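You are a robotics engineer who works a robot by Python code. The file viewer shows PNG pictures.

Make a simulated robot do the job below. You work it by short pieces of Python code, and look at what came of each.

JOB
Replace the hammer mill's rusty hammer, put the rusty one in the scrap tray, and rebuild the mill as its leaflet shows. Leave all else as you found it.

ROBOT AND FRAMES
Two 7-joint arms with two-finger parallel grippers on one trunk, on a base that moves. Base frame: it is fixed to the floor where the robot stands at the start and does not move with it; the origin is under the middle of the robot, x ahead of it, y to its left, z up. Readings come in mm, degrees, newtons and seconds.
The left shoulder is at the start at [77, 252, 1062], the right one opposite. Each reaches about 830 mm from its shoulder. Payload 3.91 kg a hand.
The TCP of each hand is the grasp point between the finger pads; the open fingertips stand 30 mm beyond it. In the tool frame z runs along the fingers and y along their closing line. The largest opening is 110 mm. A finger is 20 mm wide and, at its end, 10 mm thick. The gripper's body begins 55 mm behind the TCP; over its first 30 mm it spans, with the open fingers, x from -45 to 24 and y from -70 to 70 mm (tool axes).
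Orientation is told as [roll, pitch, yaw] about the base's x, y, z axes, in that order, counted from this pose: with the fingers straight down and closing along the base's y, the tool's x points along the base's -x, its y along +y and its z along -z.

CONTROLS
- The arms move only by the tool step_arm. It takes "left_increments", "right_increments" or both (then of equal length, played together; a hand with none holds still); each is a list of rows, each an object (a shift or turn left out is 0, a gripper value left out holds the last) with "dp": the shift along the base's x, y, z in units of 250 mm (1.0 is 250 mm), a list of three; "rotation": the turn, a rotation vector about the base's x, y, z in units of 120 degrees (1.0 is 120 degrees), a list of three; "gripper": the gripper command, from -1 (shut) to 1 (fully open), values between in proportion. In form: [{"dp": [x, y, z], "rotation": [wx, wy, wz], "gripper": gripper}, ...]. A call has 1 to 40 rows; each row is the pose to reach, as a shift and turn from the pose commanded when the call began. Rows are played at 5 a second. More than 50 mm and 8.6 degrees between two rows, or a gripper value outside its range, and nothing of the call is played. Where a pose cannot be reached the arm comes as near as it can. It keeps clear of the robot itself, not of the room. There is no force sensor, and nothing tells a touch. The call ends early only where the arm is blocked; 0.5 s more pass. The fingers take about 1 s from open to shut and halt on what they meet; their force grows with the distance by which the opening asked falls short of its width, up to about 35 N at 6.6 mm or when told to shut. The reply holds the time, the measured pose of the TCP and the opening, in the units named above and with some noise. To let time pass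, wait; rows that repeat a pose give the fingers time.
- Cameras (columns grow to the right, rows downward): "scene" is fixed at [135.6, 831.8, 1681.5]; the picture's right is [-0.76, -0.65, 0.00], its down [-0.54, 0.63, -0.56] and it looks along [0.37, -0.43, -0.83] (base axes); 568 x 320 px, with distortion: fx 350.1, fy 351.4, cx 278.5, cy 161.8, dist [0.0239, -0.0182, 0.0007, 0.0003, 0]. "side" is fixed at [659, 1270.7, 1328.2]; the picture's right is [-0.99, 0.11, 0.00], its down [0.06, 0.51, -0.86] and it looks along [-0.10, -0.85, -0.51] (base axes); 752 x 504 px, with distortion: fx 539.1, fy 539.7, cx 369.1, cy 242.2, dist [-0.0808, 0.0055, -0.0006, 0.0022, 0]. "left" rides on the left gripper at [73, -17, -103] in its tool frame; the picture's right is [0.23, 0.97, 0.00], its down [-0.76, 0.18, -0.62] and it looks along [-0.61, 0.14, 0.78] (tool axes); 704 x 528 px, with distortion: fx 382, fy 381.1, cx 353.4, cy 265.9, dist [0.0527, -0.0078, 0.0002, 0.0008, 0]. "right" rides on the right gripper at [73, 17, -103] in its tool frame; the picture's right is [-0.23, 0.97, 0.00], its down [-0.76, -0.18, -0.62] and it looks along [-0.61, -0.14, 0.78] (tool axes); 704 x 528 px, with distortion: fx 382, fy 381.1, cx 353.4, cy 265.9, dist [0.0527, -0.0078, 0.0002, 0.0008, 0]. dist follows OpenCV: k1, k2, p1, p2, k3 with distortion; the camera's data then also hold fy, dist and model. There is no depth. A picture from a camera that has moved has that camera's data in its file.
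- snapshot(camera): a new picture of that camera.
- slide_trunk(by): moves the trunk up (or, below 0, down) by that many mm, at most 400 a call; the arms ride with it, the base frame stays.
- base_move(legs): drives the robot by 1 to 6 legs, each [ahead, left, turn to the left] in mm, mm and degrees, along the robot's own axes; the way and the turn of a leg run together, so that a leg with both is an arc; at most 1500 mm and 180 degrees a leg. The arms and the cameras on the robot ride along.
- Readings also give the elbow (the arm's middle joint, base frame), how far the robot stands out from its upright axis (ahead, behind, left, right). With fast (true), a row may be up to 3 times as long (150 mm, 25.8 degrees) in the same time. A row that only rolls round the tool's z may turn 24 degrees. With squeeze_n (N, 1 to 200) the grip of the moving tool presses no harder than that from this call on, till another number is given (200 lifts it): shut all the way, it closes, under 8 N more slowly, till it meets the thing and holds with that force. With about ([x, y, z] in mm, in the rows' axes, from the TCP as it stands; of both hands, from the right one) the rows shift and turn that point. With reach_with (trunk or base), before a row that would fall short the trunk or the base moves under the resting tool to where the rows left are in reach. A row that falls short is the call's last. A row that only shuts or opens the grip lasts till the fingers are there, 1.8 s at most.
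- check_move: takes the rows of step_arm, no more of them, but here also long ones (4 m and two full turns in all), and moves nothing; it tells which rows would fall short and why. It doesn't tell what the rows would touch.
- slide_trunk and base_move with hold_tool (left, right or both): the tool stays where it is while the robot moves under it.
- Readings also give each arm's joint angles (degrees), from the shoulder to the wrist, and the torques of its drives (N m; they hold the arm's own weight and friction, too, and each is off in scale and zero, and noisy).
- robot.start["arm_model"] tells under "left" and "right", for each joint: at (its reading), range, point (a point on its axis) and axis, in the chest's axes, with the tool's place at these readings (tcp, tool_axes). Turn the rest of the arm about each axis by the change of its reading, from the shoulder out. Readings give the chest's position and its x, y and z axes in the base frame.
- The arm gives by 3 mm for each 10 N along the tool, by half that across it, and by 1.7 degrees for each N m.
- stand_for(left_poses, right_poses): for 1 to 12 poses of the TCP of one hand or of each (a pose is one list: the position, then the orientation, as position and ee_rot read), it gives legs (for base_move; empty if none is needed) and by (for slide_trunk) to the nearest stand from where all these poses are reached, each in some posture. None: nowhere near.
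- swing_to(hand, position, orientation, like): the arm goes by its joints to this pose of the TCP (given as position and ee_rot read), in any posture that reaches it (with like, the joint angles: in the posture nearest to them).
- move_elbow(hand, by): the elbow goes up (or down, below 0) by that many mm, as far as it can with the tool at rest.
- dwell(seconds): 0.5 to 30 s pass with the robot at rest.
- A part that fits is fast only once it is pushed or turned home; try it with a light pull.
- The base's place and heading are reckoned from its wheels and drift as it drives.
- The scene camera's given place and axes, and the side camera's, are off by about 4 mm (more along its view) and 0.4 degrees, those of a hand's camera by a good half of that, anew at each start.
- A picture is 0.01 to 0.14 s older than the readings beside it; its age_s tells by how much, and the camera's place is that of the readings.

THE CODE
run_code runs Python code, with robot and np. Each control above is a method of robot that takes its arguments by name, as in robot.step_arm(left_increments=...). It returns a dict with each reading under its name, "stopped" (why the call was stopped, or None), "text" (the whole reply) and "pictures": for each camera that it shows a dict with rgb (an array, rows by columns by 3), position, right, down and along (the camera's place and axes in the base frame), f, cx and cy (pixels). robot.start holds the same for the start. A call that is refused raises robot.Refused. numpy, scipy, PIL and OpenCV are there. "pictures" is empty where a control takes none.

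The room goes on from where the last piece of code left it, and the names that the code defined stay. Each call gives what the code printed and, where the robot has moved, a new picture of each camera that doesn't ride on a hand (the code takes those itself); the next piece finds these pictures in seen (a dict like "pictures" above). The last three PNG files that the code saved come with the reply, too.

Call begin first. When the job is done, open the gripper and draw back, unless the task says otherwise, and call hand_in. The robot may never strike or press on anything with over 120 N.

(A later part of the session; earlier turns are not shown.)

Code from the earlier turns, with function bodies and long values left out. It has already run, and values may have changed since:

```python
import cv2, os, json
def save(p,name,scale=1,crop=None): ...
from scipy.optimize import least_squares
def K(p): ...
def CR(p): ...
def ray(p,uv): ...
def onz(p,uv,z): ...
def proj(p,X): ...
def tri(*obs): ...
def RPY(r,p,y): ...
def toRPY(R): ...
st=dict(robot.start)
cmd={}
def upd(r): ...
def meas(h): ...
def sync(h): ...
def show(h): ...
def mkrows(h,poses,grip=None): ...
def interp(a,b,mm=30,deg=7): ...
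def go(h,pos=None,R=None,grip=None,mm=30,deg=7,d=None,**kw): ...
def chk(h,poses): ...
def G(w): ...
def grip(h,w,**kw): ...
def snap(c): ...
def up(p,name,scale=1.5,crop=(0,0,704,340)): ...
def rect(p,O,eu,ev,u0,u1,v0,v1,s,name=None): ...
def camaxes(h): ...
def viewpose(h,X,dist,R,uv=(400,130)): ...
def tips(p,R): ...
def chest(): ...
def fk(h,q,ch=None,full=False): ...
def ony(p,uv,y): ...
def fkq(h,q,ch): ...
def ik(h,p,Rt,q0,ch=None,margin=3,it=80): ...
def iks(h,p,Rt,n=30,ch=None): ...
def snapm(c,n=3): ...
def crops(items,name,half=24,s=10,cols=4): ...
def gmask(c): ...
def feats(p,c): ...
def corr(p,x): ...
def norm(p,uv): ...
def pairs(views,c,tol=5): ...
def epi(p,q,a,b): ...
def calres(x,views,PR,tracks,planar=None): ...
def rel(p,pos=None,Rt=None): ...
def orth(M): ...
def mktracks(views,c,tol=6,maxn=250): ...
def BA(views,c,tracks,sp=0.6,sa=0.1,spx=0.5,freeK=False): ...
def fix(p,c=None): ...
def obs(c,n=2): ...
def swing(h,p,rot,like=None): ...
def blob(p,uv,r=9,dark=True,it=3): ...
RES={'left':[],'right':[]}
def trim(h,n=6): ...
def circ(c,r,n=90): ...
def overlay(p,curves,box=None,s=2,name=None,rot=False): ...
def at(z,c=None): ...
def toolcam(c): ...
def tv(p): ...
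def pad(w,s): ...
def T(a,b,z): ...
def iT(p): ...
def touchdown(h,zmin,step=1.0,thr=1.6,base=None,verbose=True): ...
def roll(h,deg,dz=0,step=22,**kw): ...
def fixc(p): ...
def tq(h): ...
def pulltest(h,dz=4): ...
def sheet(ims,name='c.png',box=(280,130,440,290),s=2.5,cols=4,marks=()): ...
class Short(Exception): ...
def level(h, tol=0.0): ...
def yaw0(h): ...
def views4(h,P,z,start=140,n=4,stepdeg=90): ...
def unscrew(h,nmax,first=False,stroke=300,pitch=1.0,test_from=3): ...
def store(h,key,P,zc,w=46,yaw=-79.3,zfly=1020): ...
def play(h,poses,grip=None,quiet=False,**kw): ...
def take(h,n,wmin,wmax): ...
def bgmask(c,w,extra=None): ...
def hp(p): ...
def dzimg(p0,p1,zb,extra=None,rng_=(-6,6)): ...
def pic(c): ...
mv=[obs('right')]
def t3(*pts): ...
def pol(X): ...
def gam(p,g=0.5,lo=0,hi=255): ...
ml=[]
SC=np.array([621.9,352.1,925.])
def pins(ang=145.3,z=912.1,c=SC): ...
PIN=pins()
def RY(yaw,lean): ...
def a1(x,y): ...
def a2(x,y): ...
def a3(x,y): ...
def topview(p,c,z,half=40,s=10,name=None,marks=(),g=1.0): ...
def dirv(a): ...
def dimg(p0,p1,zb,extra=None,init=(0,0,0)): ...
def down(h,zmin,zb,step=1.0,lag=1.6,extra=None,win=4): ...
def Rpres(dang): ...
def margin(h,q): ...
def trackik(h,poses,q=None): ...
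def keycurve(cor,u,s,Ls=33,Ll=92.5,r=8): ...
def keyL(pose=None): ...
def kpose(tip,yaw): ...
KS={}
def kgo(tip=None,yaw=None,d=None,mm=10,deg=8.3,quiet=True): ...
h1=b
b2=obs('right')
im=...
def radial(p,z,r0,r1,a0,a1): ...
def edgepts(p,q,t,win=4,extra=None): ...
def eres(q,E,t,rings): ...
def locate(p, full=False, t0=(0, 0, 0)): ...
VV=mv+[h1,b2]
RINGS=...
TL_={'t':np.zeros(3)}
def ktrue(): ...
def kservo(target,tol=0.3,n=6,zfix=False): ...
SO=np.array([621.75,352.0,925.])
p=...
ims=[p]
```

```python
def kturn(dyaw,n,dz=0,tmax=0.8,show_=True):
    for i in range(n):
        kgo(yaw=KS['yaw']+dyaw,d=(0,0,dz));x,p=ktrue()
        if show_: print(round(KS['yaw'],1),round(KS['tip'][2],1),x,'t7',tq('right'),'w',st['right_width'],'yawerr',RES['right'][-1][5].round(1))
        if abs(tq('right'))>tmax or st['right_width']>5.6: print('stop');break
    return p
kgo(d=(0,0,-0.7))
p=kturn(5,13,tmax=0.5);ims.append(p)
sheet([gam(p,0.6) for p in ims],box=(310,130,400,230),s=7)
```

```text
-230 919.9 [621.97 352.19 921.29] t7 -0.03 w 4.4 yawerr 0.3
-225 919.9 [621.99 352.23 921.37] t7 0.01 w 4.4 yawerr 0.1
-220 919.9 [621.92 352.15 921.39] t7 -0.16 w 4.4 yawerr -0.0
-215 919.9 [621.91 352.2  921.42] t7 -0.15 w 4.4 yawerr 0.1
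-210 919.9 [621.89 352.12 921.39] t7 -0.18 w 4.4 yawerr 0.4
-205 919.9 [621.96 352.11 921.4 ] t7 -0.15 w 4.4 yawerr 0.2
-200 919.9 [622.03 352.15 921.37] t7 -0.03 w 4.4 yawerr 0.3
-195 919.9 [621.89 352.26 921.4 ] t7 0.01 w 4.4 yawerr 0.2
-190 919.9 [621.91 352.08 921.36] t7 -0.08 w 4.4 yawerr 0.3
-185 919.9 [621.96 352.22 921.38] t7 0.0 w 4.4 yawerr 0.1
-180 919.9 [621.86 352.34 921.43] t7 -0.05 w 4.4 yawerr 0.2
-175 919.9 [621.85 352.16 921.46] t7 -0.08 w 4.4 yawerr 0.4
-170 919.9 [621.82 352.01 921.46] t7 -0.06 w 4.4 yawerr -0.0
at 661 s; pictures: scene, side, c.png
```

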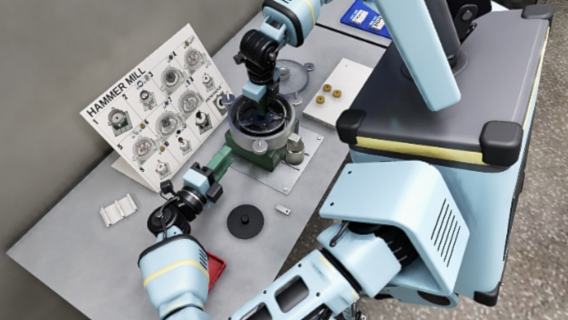

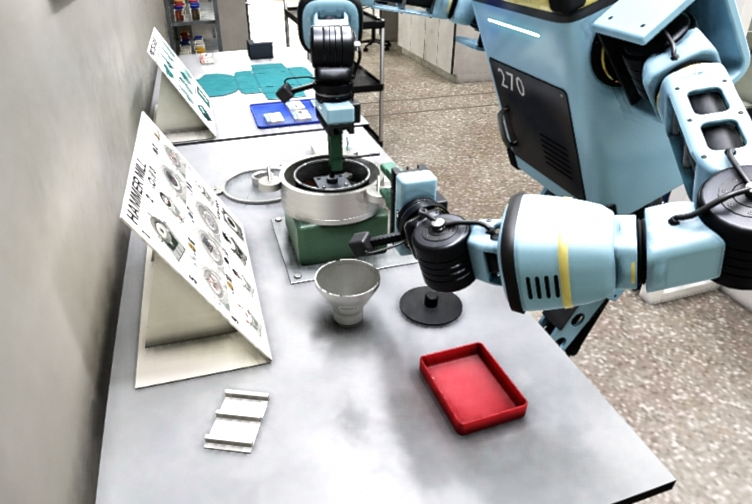

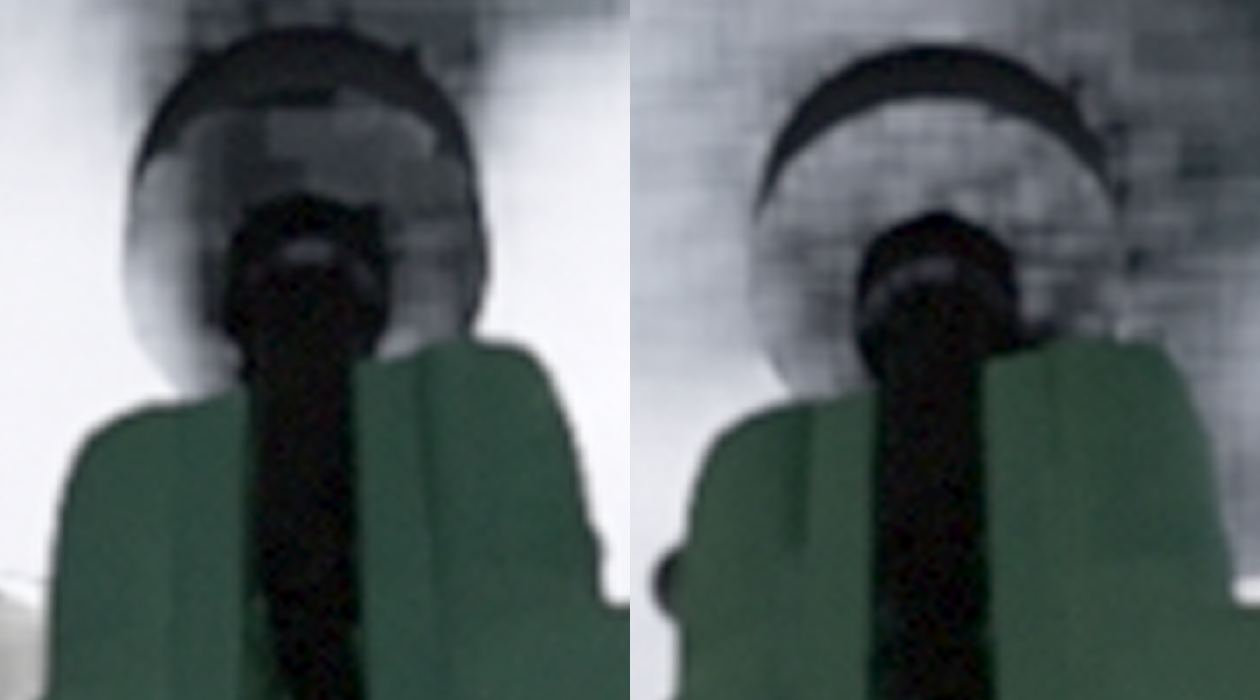

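```python
def sq(ang=145.3,z=911,r=42.3): return np.array([at(z,SC)+r*dirv(ang-90*i) for i in range(5)])
def shifted(p,t):
    q=fixc(p);q['position']=q['position']+t;return q
x,p=ktrue();overlay(gam(shifted(p,TL_['t']),0.7),[sq()]+[circ(v,3.7) for v in PIN.values()],(150,0,560,300),3,'c.png');
```

```text
at 661 s; pictures: c.png
```

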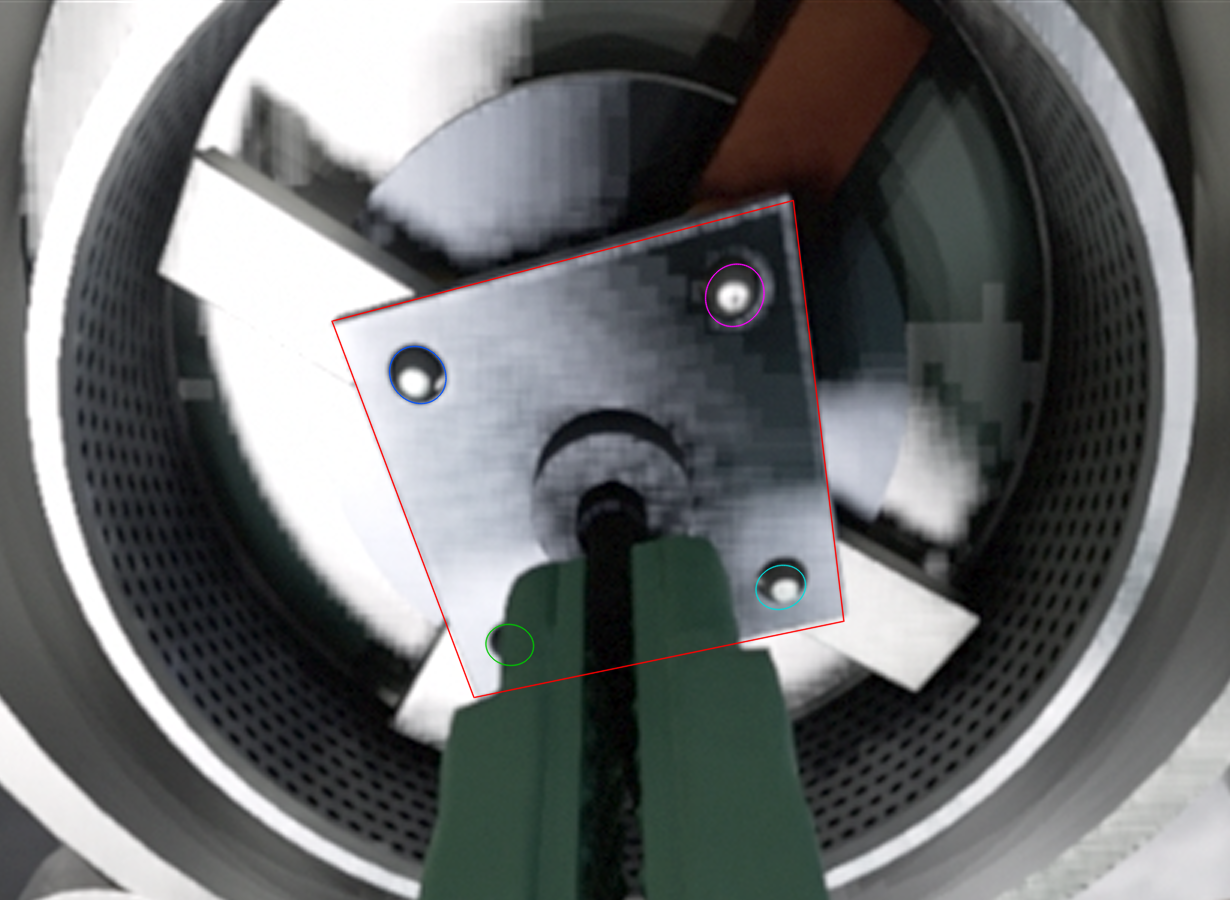

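```python
p=kturn(235/5,5,dz=0.12,tmax=0.5);show('right')
```

```text
-123.0 920.1 [621.84 352.14 921.73] t7 0.0 w 4.4 yawerr 0.4
-76.0 920.2 [621.82 352.08 921.85] t7 -0.03 w 4.4 yawerr 0.4
-29.0 920.3 [621.95 352.   921.93] t7 -0.03 w 4.4 yawerr 0.2
18.0 920.4 [622.03 352.04 921.97] t7 -0.06 w 4.4 yawerr 0.2
65.0 920.5 [622.07 352.28 922.07] t7 -0.03 w 4.4 yawerr 0.3
right pos [624.2, 359.0, 965.9] rot [0.0, -0.4, 65.3] w 4.4 q [116.5, 18.1, -99.4, 95.6, -86.9, 81.2, -157.5] stopped None t 668.9
at 669 s; pictures: scene, side
```

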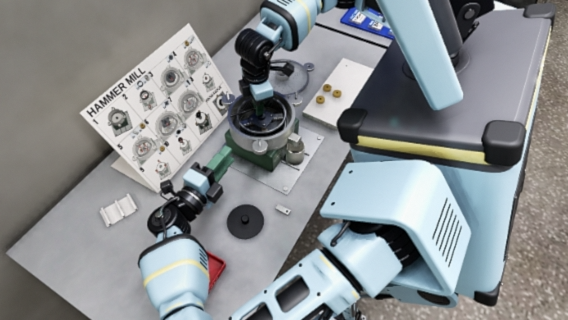

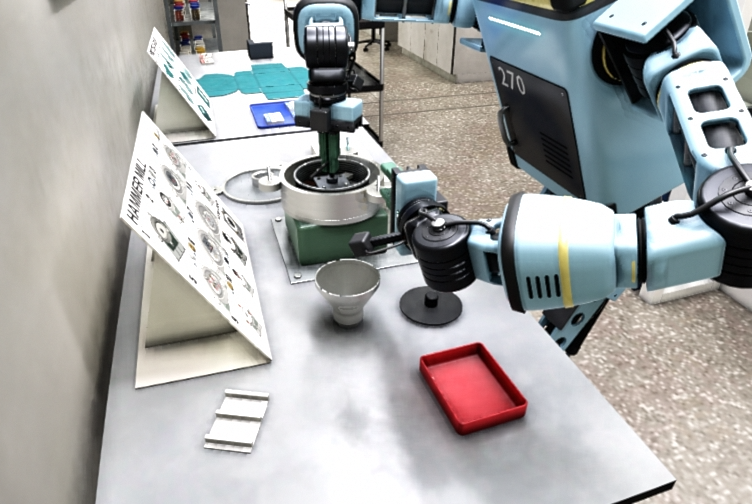

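```python
for i in range(3):
    kgo(d=(0,0,-0.8));x,p=ktrue();print(KS['tip'],x)
kgo(yaw=62);kgo(d=(0,0,4),mm=2);x,p=ktrue();print(KS['tip'],x);kgo(d=(0,0,8),mm=3);x,p1=ktrue();print(KS['tip'],x)
kgo(yaw=-238);x=kservo(at(929,SO));x,p2=ktrue()
sheet([gam(p,0.6) for p in (b2,p1,p2)],box=(320,130,390,210),s=7)
```

```text
[622.13 352.56 919.73] [622.05 352.34 922.11]
[622.13 352.56 918.93] [622.05 352.34 922.12]
[622.13 352.56 918.13] [622.02 352.35 922.06]
[622.13 352.56 922.13] [622.03 352.31 922.03]
[622.13 352.56 930.13] [622.11 352.22 931.24]
servo 2 [621.72 352.29 929.15] cmd [622.38 351.85 927.51]
at 681 s; pictures: scene, side, c.png
```

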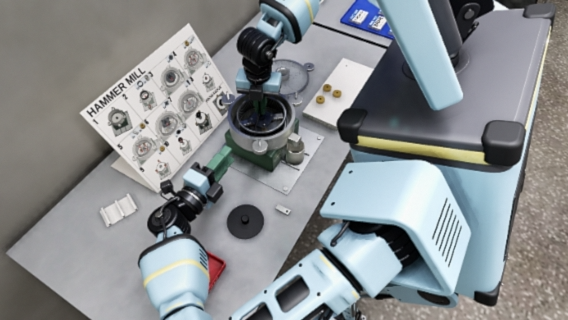

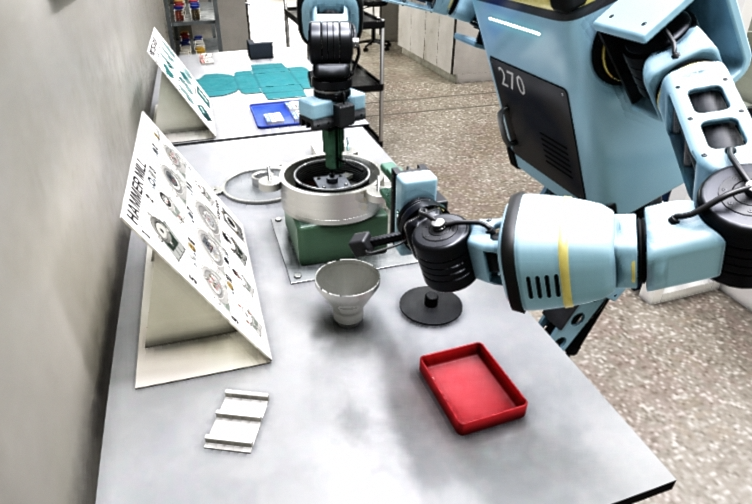

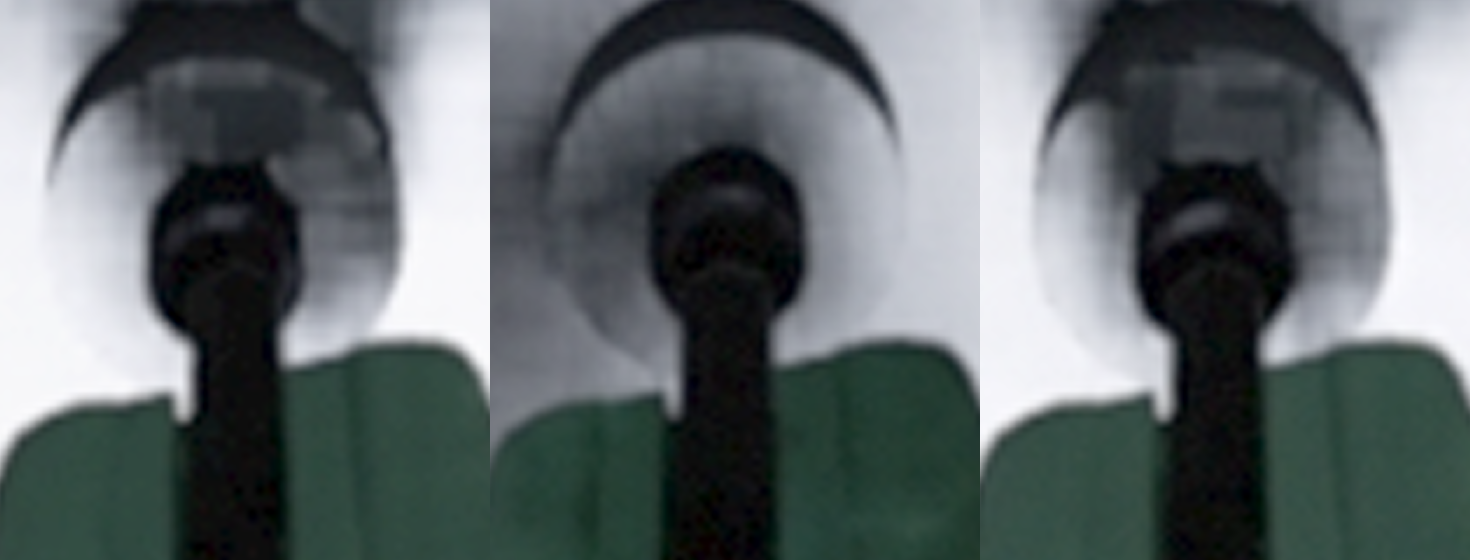

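```python
SO=np.array([621.93,352.15,925.])
def kinsert(zb,sgn):
    x=kservo(at(zb+6,SO));off=x[2]-KS['tip'][2]
    kgo(at(zb-off-1.5,KS['tip']),mm=1.5);x,p=ktrue();print(' down',x,'off',round(off,1));n=0
    while x[2]>zb+1.0:
        n+=1;assert n<16,'no drop';assert np.linalg.norm((x-SO)[:2])<1.2,x
        kgo(yaw=KS['yaw']+5*sgn);x,p=ktrue()
    print(' in after',n,x);return x,off
def kout():
    kgo(d=(0,0,5),mm=2);kgo(d=(0,0,7),mm=3)
def stroke_out(zb):
    x,off=kinsert(zb,1);zs=[x[2]];y0=KS['yaw']
    for i in range(4):
        kgo(yaw=y0+(65-y0)*(i+1)/4,d=(0,0,0.2));x,p=ktrue();zs.append(x[2]);assert abs(tq('right'))<0.5
    print('stroke',np.round(zs,2),'w',st['right_width']);kgo(yaw=62);kout();x2,p=ktrue();kgo(yaw=-238);return x[2],p
zb=922.05;ims=[]
for k in range(3):
    zb,p=stroke_out(zb);ims.append(p)
sheet([gam(p,0.6) for p in ims],box=(320,130,390,210),s=7)
```

```text
servo 5 [621.44 352.25 928.8 ] cmd [623.1  352.36 926.95]
 down [621.94 352.36 922.05] off 1.8
 in after 0 [621.94 352.36 922.05]
stroke [922.05 922.24 922.43 922.63 922.81] w 4.4
servo 5 [621.92 351.69 929.01] cmd [621.93 352.77 927.34]
 down [622.04 352.31 922.85] off 1.7
 in after 0 [622.04 352.31 922.85]
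stroke [922.85 923.04 923.24 923.46 923.68] w 4.4
servo 3 [621.73 352.24 929.56] cmd [621.89 352.28 928.77]
 down [621.86 352.29 924.06] off 0.8
 in after 0 [621.86 352.29 924.06]
stroke [924.06 923.83 924.01 924.23 924.5 ] w 4.4
at 752 s; pictures: scene, side, c.png
```

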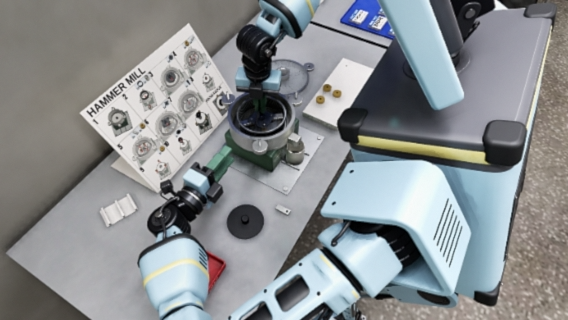

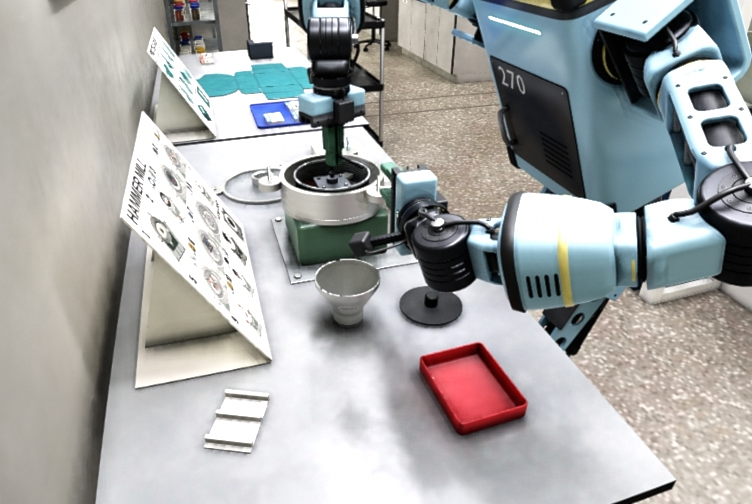

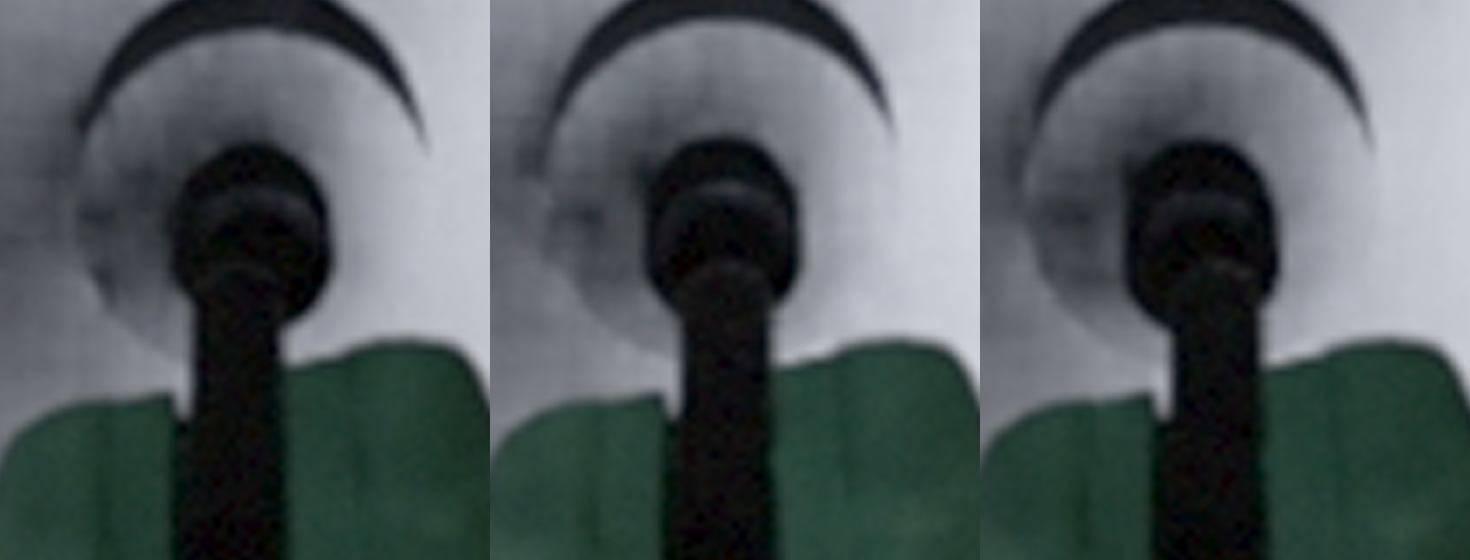

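```python
ims=[]
for k in range(2):
    z0=zb;zb,p=stroke_out(zb);ims.append(p)
    if zb-z0<0.4: break
sheet([gam(p,0.6) for p in ims],box=(320,130,390,210),s=7)
```

```text
servo 2 [621.98 352.3  930.97] cmd [622.38 352.49 929.78]
 down [621.76 352.25 924.48] off 1.2
 in after 0 [621.76 352.25 924.48]
stroke [924.48 924.63 924.82 925.08 925.23] w 4.4
servo 5 [622.33 352.35 930.97] cmd [622.93 352.51 929.91]
 down [621.91 352.25 925.29] off 1.1
 in after 0 [621.91 352.25 925.29]
stroke [925.29 925.51 925.65 925.9  926.09] w 4.4
at 798 s; pictures: scene, side, c.png
```

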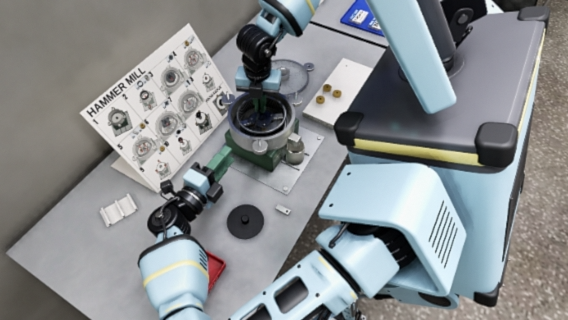

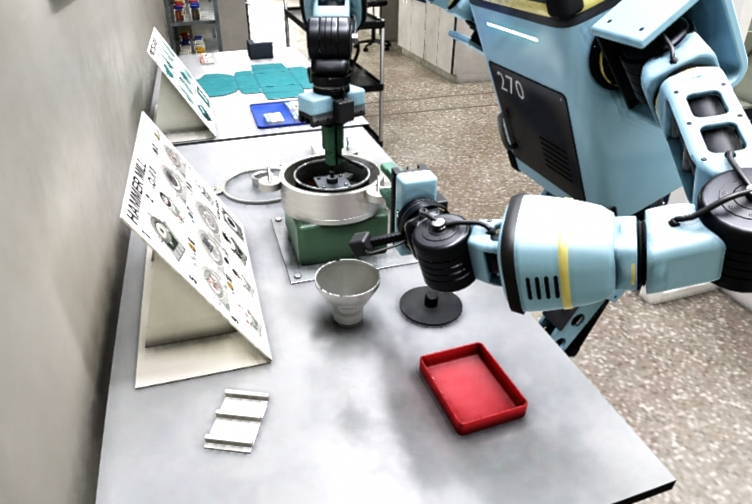

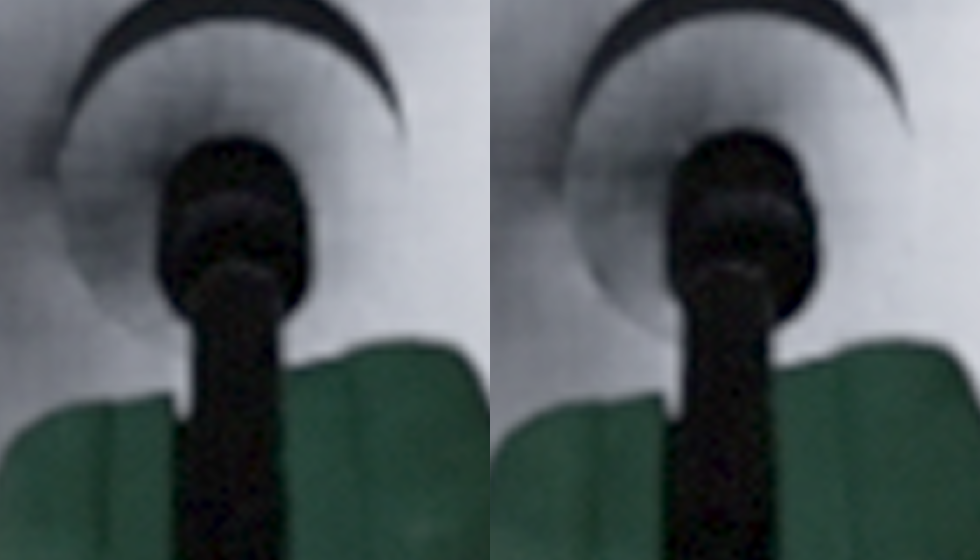

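```python
ims=[]
for k in range(3):
    z0=zb;zb,p=stroke_out(zb);ims.append(p)
    if zb-z0<0.55: break
sheet([gam(p,0.6) for p in ims],box=(320,130,390,210),s=7)
```

```text
servo 5 [622.27 352.44 931.99] cmd [622.94 352.34 931.28]
 down [621.88 352.4  926.21] off 0.7
 in after 0 [621.88 352.4  926.21]
stroke [926.21 926.16 926.23 926.23 926.16] w 4.4
at 821 s; pictures: scene, side, c.png
```

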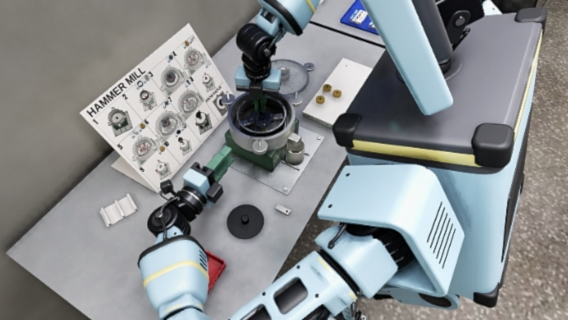

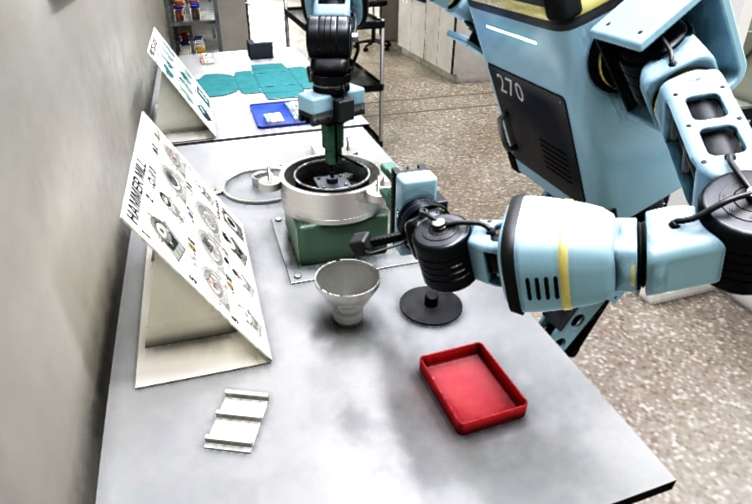

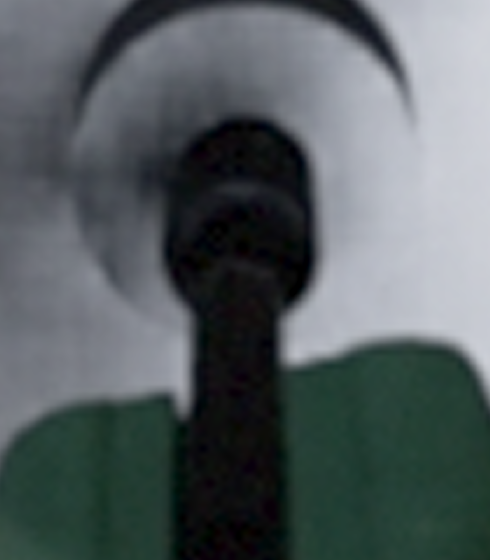

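```python
kgo(at(990,SO),-169.3,mm=15);kgo(T(450,-330,1000),mm=20,quiet=False)
go('left',T(450,260,1030),mm=20)
poses=interp(cmd['left'],(T(520,380,1030),RPY(0,0,70)),20,6);chk('left',poses);play('left',poses)
upd(robot.move_elbow(hand='left',by=80));show('left')
go('left',T(480,200,1030),(0,0,10.3),grip=G(40));go('left',at(1020,SO));go('left',at(975,SO),mm=15);go('left',at(955,SO),mm=8)
p=obs('left');t=locate(p);print(t,np.array(RES['left'][-5:]).mean(0))
overlay(gam(shifted(p,t),0.7),[sq(),circ(at(919.5,SO),10.5),circ(at(911,SO),10.5),circ(at(930,SO),5)]+[circ(v,3.7) for v in PIN.values()],(150,0,560,320),3,'c.png');
```

```text
right pos [ 646.6   62.2 1043.3] rot [0.1, -0.1, -169.1] w 4.4 err [-0.58 -0.7   0.3 ] [-0.12  0.08  0.2 ] q [ 147   63 -119  114  -76   85   47]
left pos [ 543.8  641.9 1030.9] rot [90.3, -0.1, -169.2] w 29.7 err [-1.2  -2.13  0.9 ] [-0.31  0.04  0.1 ] q [ 78  71 -69  99  -7  64 -13]
every row is in reach
left pos [ 591.   772.2 1032.3] rot [0.3, 0.1, 69.7] w 29.7 err [-0.51 -2.74  2.3 ] [ 0.01  0.32 -0.3 ] q [112  59 -78  93 -90 101 -87]
left pos [591.3, 772.5, 1032.0] rot [0.1, 0.0, 69.7] w 29.7 q [137.8, 56.8, -115.9, 92.7, -77.0, 84.6, -88.8] stopped None t 835.2
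left pos [ 584.8  589.8 1031. ] rot [0.1, -0.3, 10.0] w 39.9 err [-0.82 -0.84  1.  ] [ 0.15 -0.28 -0.3 ] q [ 136   42 -109  107  -76   82 -119]
left pos [ 618.8  351.  1021.5] rot [0.3, 0.0, 10.3] w 39.9 err [-3.13 -1.15  1.5 ] [ 0.3   0.05 -0.  ] q [ 129    4 -104   85  -73   80 -103]
left pos [622.  351.7 976.4] rot [0.2, -0.1, 10.3] w 39.9 err [ 0.07 -0.45  1.4 ] [ 0.21 -0.06  0.  ] q [ 125    4 -106   85  -77   76 -102]
left pos [621.8 351.1 955.2] rot [0.2, 0.0, 10.3] w 39.9 err [-0.13 -1.05  0.2 ] [ 0.2   0.04 -0.  ] q [ 123    3 -108   85  -78   74 -102]
[-0.09 -0.15  2.75] [-0.9  -1.25  1.28  0.17  0.01 -0.12]
at 842 s; pictures: scene, side, c.png
```

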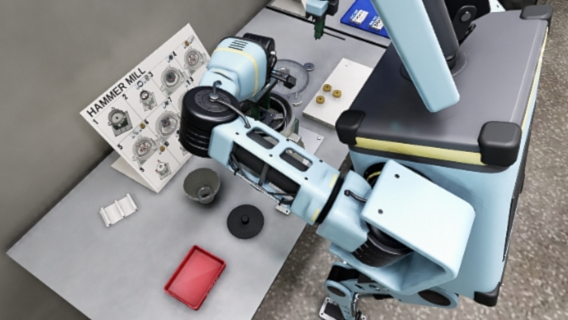

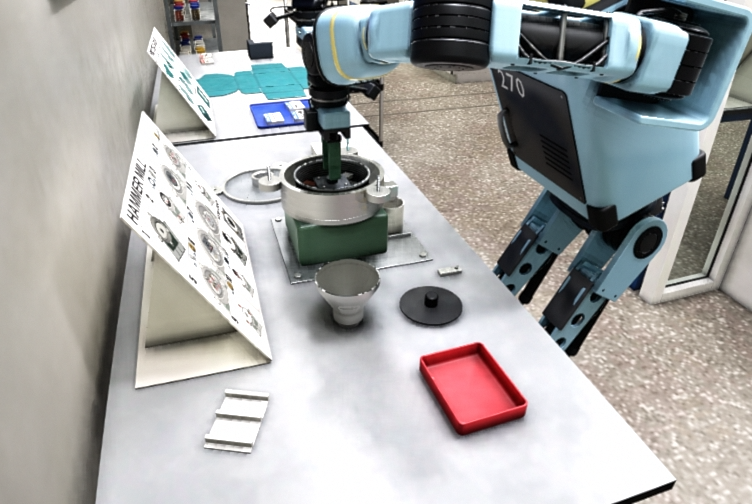

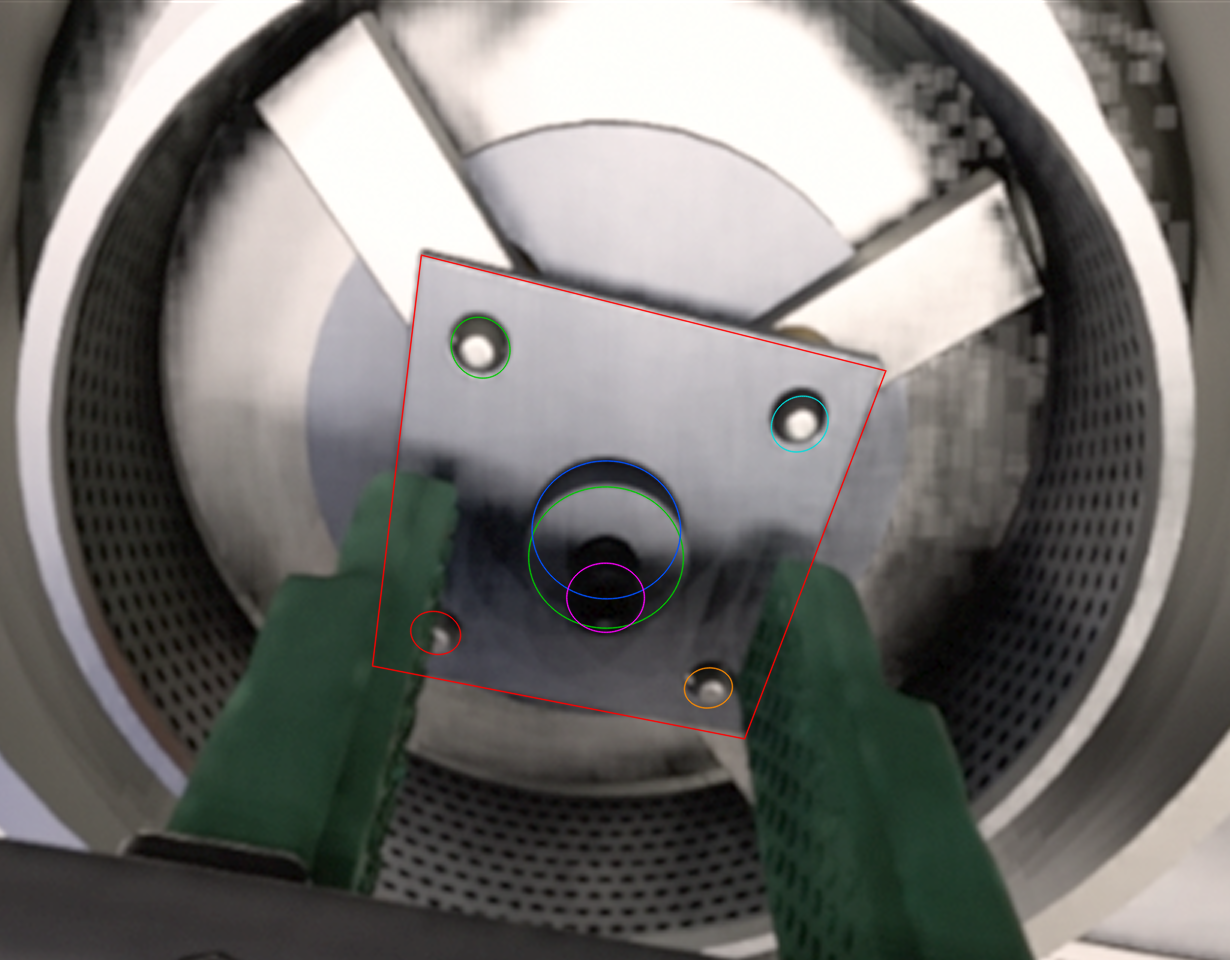

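```python
TT_={'left':np.array([0,0,2.5]),'right':np.zeros(3)}
def true(h):
    p=pic(h);t=locate(p,t0=TT_[h]);TT_[h]=t;return cmd[h][0]+t,p
def servo(h,target,tol=0.3,n=6,ztol=0.8,gain=0.8):
    for i in range(n):
        x,p=true(h);e=np.array(target)-x
        if np.linalg.norm(e[:2])<tol and abs(e[2])<ztol: break
        if i<n-1: go(h,d=e*gain,quiet=True)
    print('servo',i,x,'cmd',cmd[h][0]);return x
def probe(h,zmin,step=0.8,lag=1.2,xy=None):
    x,p=true(h);gaps=[x[2]-cmd[h][0][2]];log=[]
    while x[2]>zmin:
        d=np.array([0,0,-step])
        if xy is not None: d[:2]=np.clip((np.array(xy)[:2]-x[:2])*0.5,-0.4,0.4)
        go(h,d=d,quiet=True);x,p=true(h);gaps.append(x[2]-cmd[h][0][2]);log.append('%.1f:%.2f(%.1f,%.1f)'%(cmd[h][0][2],x[2],x[0],x[1]))
        if len(gaps)>2 and gaps[-1]-gaps[-3]>lag and gaps[-1]-min(gaps)>lag*1.3: print('probe hit',' '.join(log));return x,p,True
    print('probe free',' '.join(log));return x,p,False
grip('left',32);servo('left',at(948,SO))
x,p,hit=probe('left',938,xy=SO)
```

```text
left pos [621.9 351.  955.5] rot [0.2, -0.1, 10.3] w 32.2 err [-0.03 -1.15  0.5 ] [ 0.21 -0.06  0.  ] q [ 123    3 -108   85  -78   74 -102]
servo 5 [621.65 351.97 947.86] cmd [622.75 353.05 944.18]
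probe hit 943.4:947.35(621.8,352.0) 942.6:946.19(622.2,352.2) 941.8:945.49(622.5,352.6) 941.0:944.41(622.2,352.2) 940.2:943.36(621.8,352.0) 939.4:942.74(621.8,351.9) 938.6:942.31(621.9,351.9) 937.8:941.21(621.8,351.9) 937.0:941.01(621.8,351.9) 936.2:940.98(621.8,351.8)
at 851 s; pictures: scene, side
```

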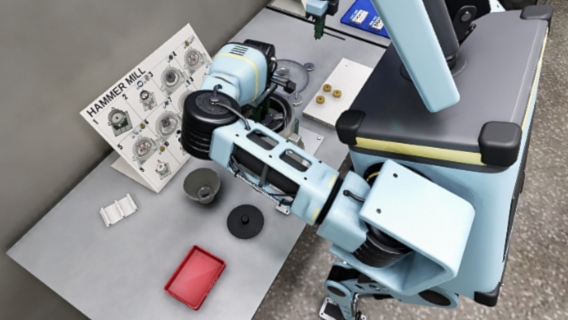

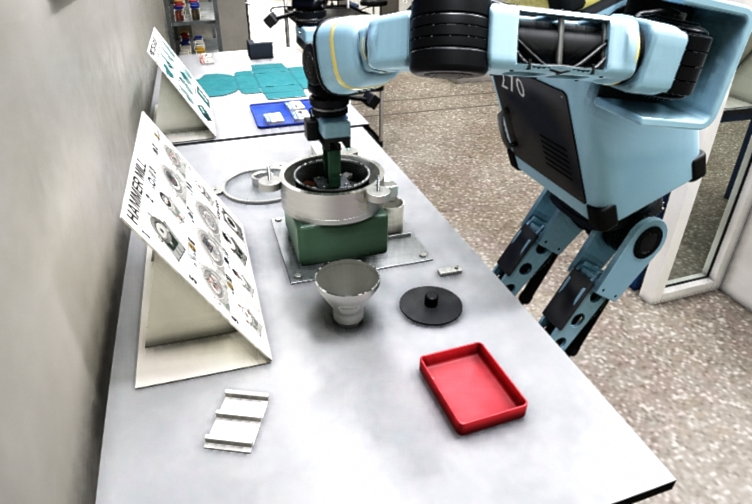

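```python
def liftto(h,z,step=0.7,n=8):
    for i in range(n):
        x,p=true(h)
        if x[2]>=z: break
        go(h,d=(0,0,step),quiet=True)
    print('at',x,'cmd',cmd[h][0]);return x
liftto('left',941.3)
take('left',20,18,23);x,pl0=true('left');PLATE_ON=x.copy();print(x);ims=[pl0]
for dz in (2,3,5,8,10):
    go('left',d=(0,0,dz),mm=2,quiet=True);x,p=true('left');print(x,cmd['left'][0],st['left_width']);ims.append(p)
sheet([gam(p,0.7) for p in ims],box=(240,50,470,280),s=2.2,cols=3)
```

```text
at [621.78 351.84 941.59] cmd [622.63 353.51 938.98]
grip 21.5
[622.28 352.17 942.23]
[622.36 352.12 943.49] [622.63 353.51 940.98] 21.5
[622.4  352.21 946.79] [622.63 353.51 943.98] 21.5
[622.35 352.51 952.65] [622.63 353.51 948.98] 21.5
[622.56 352.64 960.03] [622.63 353.51 956.98] 21.5
[622.37 352.47 969.2 ] [622.63 353.51 966.98] 21.5
at 858 s; pictures: scene, side, c.png
```

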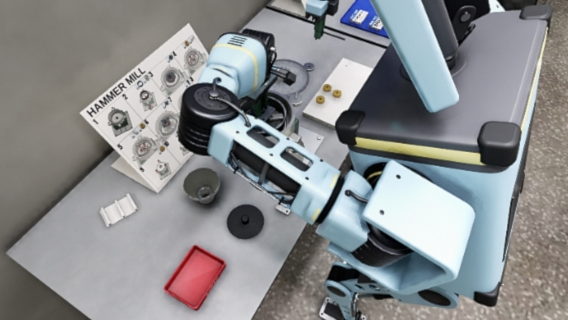

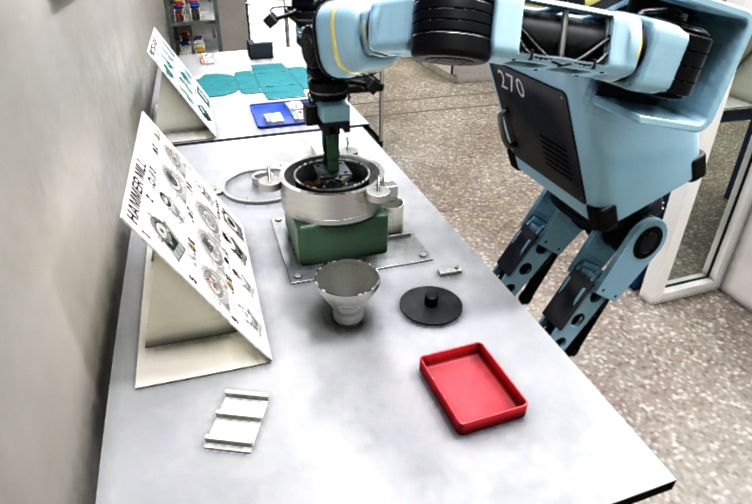

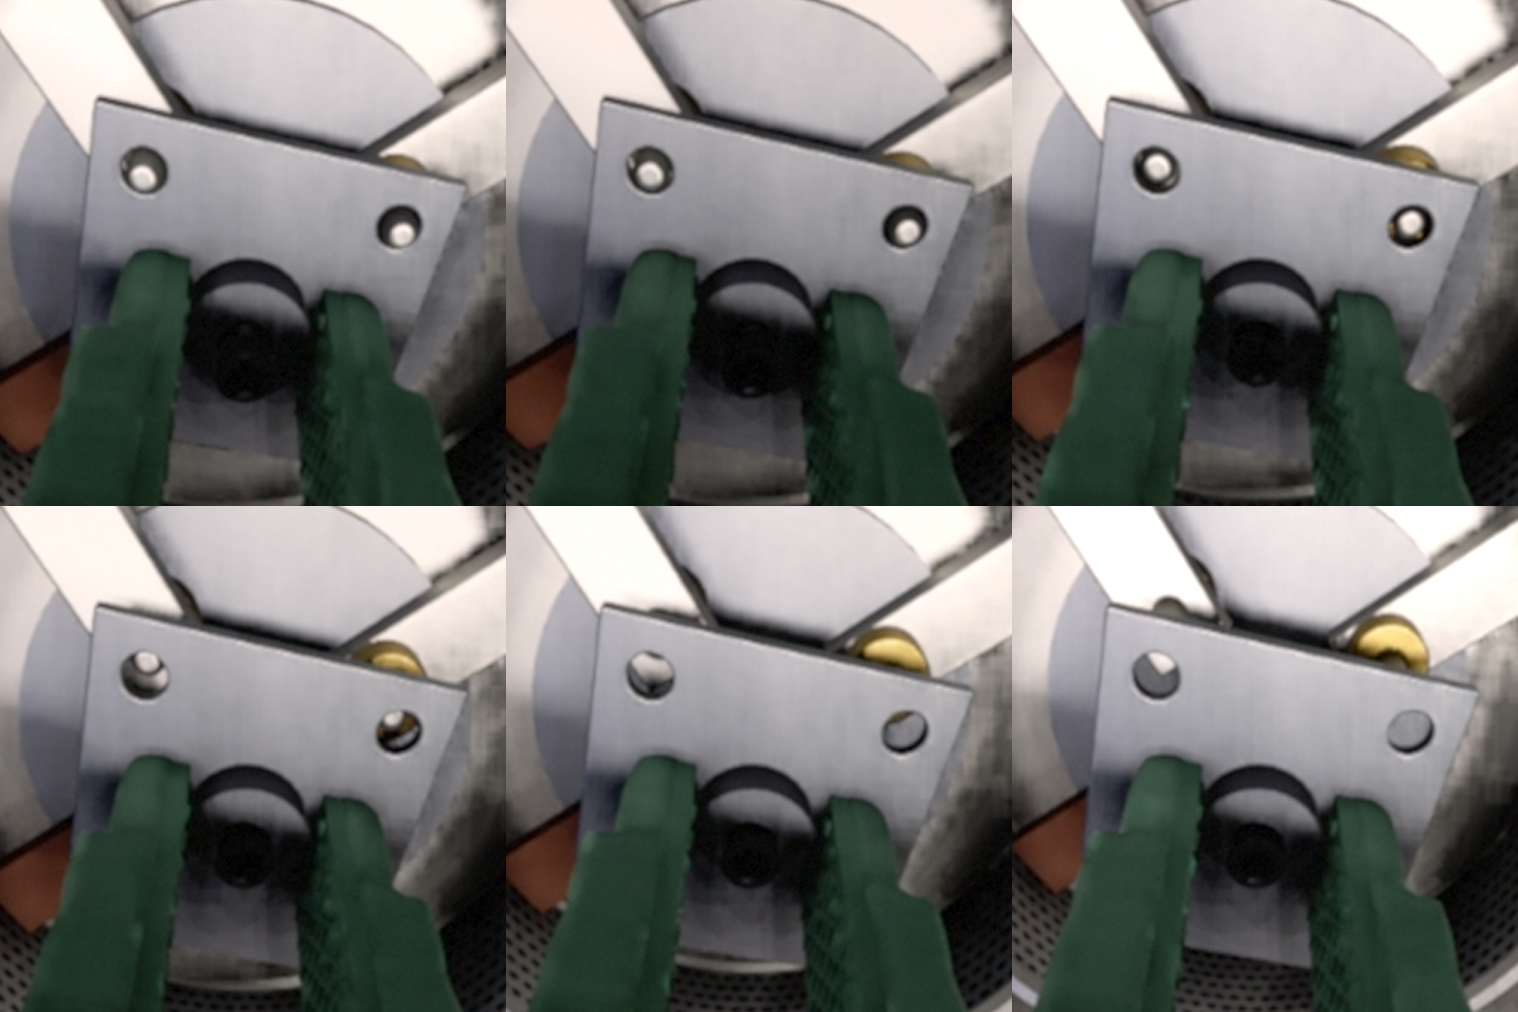

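```python
PL_P=T(530,350,0)
go('left',at(1005,SO),mm=10);go('left',T(520,150,1005),mm=15);go('left',T(530,340,980),mm=15);go('left',at(900,PL_P),mm=15);go('left',at(850,PL_P),mm=12)
s_=snap('side');uv=proj(s_,cmd['left'][0]-(0,0,35));print(uv)
save(s_,'s.png',8,(int(uv[0])-50,int(uv[1])-50,int(uv[0])+50,int(uv[1])+50))
p=obs('left');save(gam(p,0.7)['rgb'][:340],'l.png',1.5)
```

```text
left pos [ 623.2  352.2 1006.4] rot [0.3, 0.0, 10.3] w 21.5 err [1.27 0.05 1.4 ] [ 0.3   0.05 -0.  ] q [ 127    4 -104   85  -74   79 -103]
left pos [ 635.4  548.6 1008.3] rot [0.3, 0.0, 10.3] w 21.5 err [ 1.19 -0.34  3.3 ] [ 0.3   0.05 -0.  ] q [ 128   30 -108   94  -77   79 -120]
left pos [609.4 736.3 981.6] rot [0.3, 0.0, 10.3] w 21.5 err [ 0.64 -1.19  1.6 ] [ 0.3   0.05 -0.  ] q [ 128   52 -113   92  -81   79 -143]
left pos [607.1 745.4 901.5] rot [0.2, -0.1, 10.2] w 21.5 err [ 0.2  -1.92  1.5 ] [ 0.21 -0.06 -0.1 ] q [ 119   52 -115   90  -86   71 -144]
left pos [606.8 744.4 849.4] rot [0.2, 0.1, 10.3] w 21.5 err [-0.1  -2.92 -0.6 ] [ 0.18  0.13 -0.  ] q [ 113   50 -115   87  -88   65 -144]
[363.83 370.9 ]
at 869 s; pictures: scene, side, s.png, l.png
```

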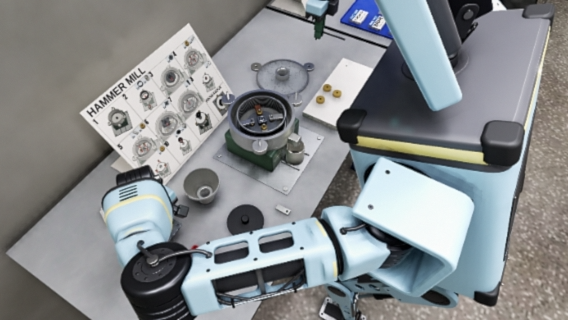

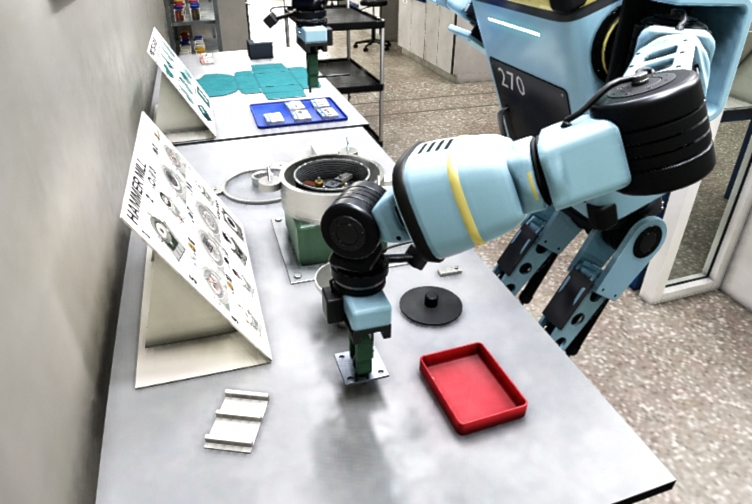

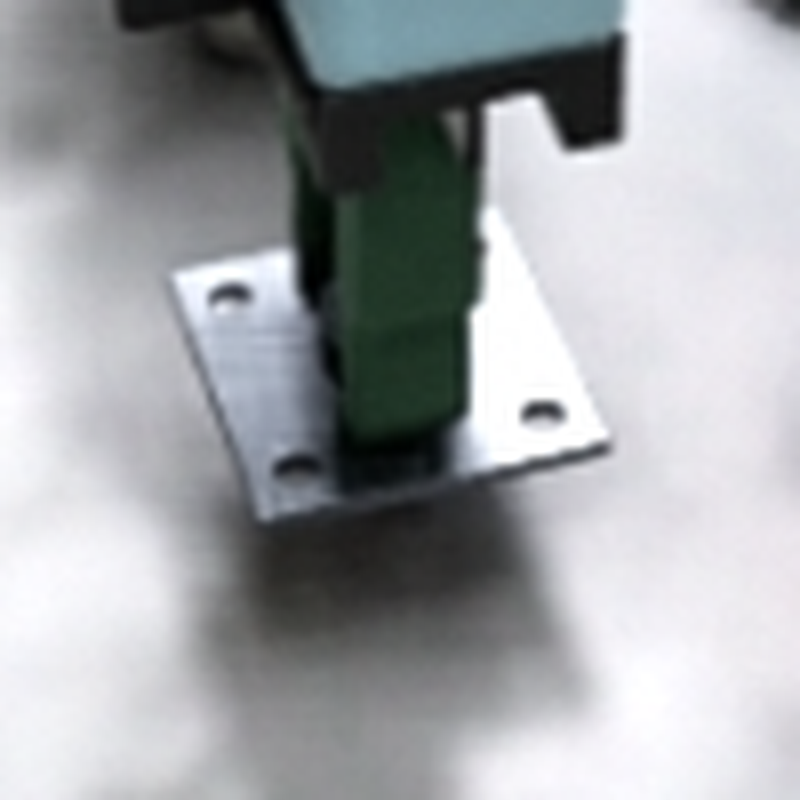

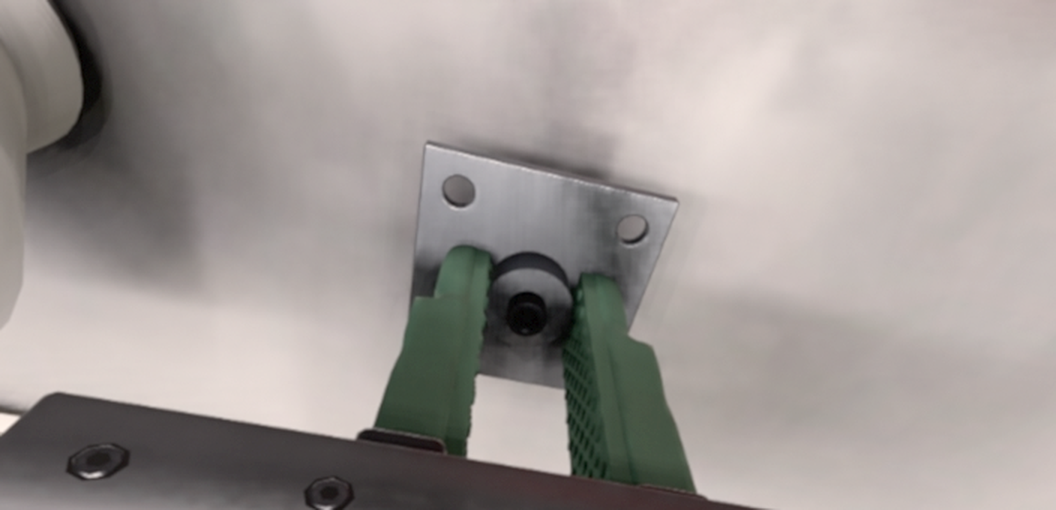

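```python
ims=[]
for z in (836,828,823,819):
    go('left',at(z,PL_P),mm=3);ims.append(obs('left'))
zc=down('left',810,783,extra=[[x,y,z] for x in(-36,36) for y in(-36,36) for z in(15,36)]);ims.append(obs('left'))
sheet([gam(p,0.6) for p in ims],box=(260,80,460,270),s=2.6,cols=3)
```

```text
left pos [605.9 746.7 837.5] rot [0.2, 0.2, 10.3] w 21.5 err [-1.   -0.62  1.5 ] [ 0.16  0.23 -0.  ] q [ 111   49 -115   86  -89   64 -144]
left pos [608.  746.3 828.2] rot [0.2, 0.1, 10.3] w 21.5 err [ 1.1  -1.02  0.2 ] [ 0.18  0.13 -0.  ] q [ 110   49 -115   85  -89   63 -144]
left pos [607.2 745.  823.2] rot [0.2, 0.1, 10.3] w 21.5 err [ 0.3  -2.32  0.2 ] [ 0.18  0.13 -0.  ] q [ 110   48 -115   84  -89   63 -144]
left pos [607.1 745.8 820.4] rot [0.2, 0.1, 10.3] w 21.5 err [ 0.2  -1.52  1.4 ] [ 0.18  0.13 -0.  ] q [ 109   48 -115   84  -89   62 -144]
down hit True 818.0:825.2(-1.8,2.9|818.7)
at 877 s; pictures: scene, side, c.png
```

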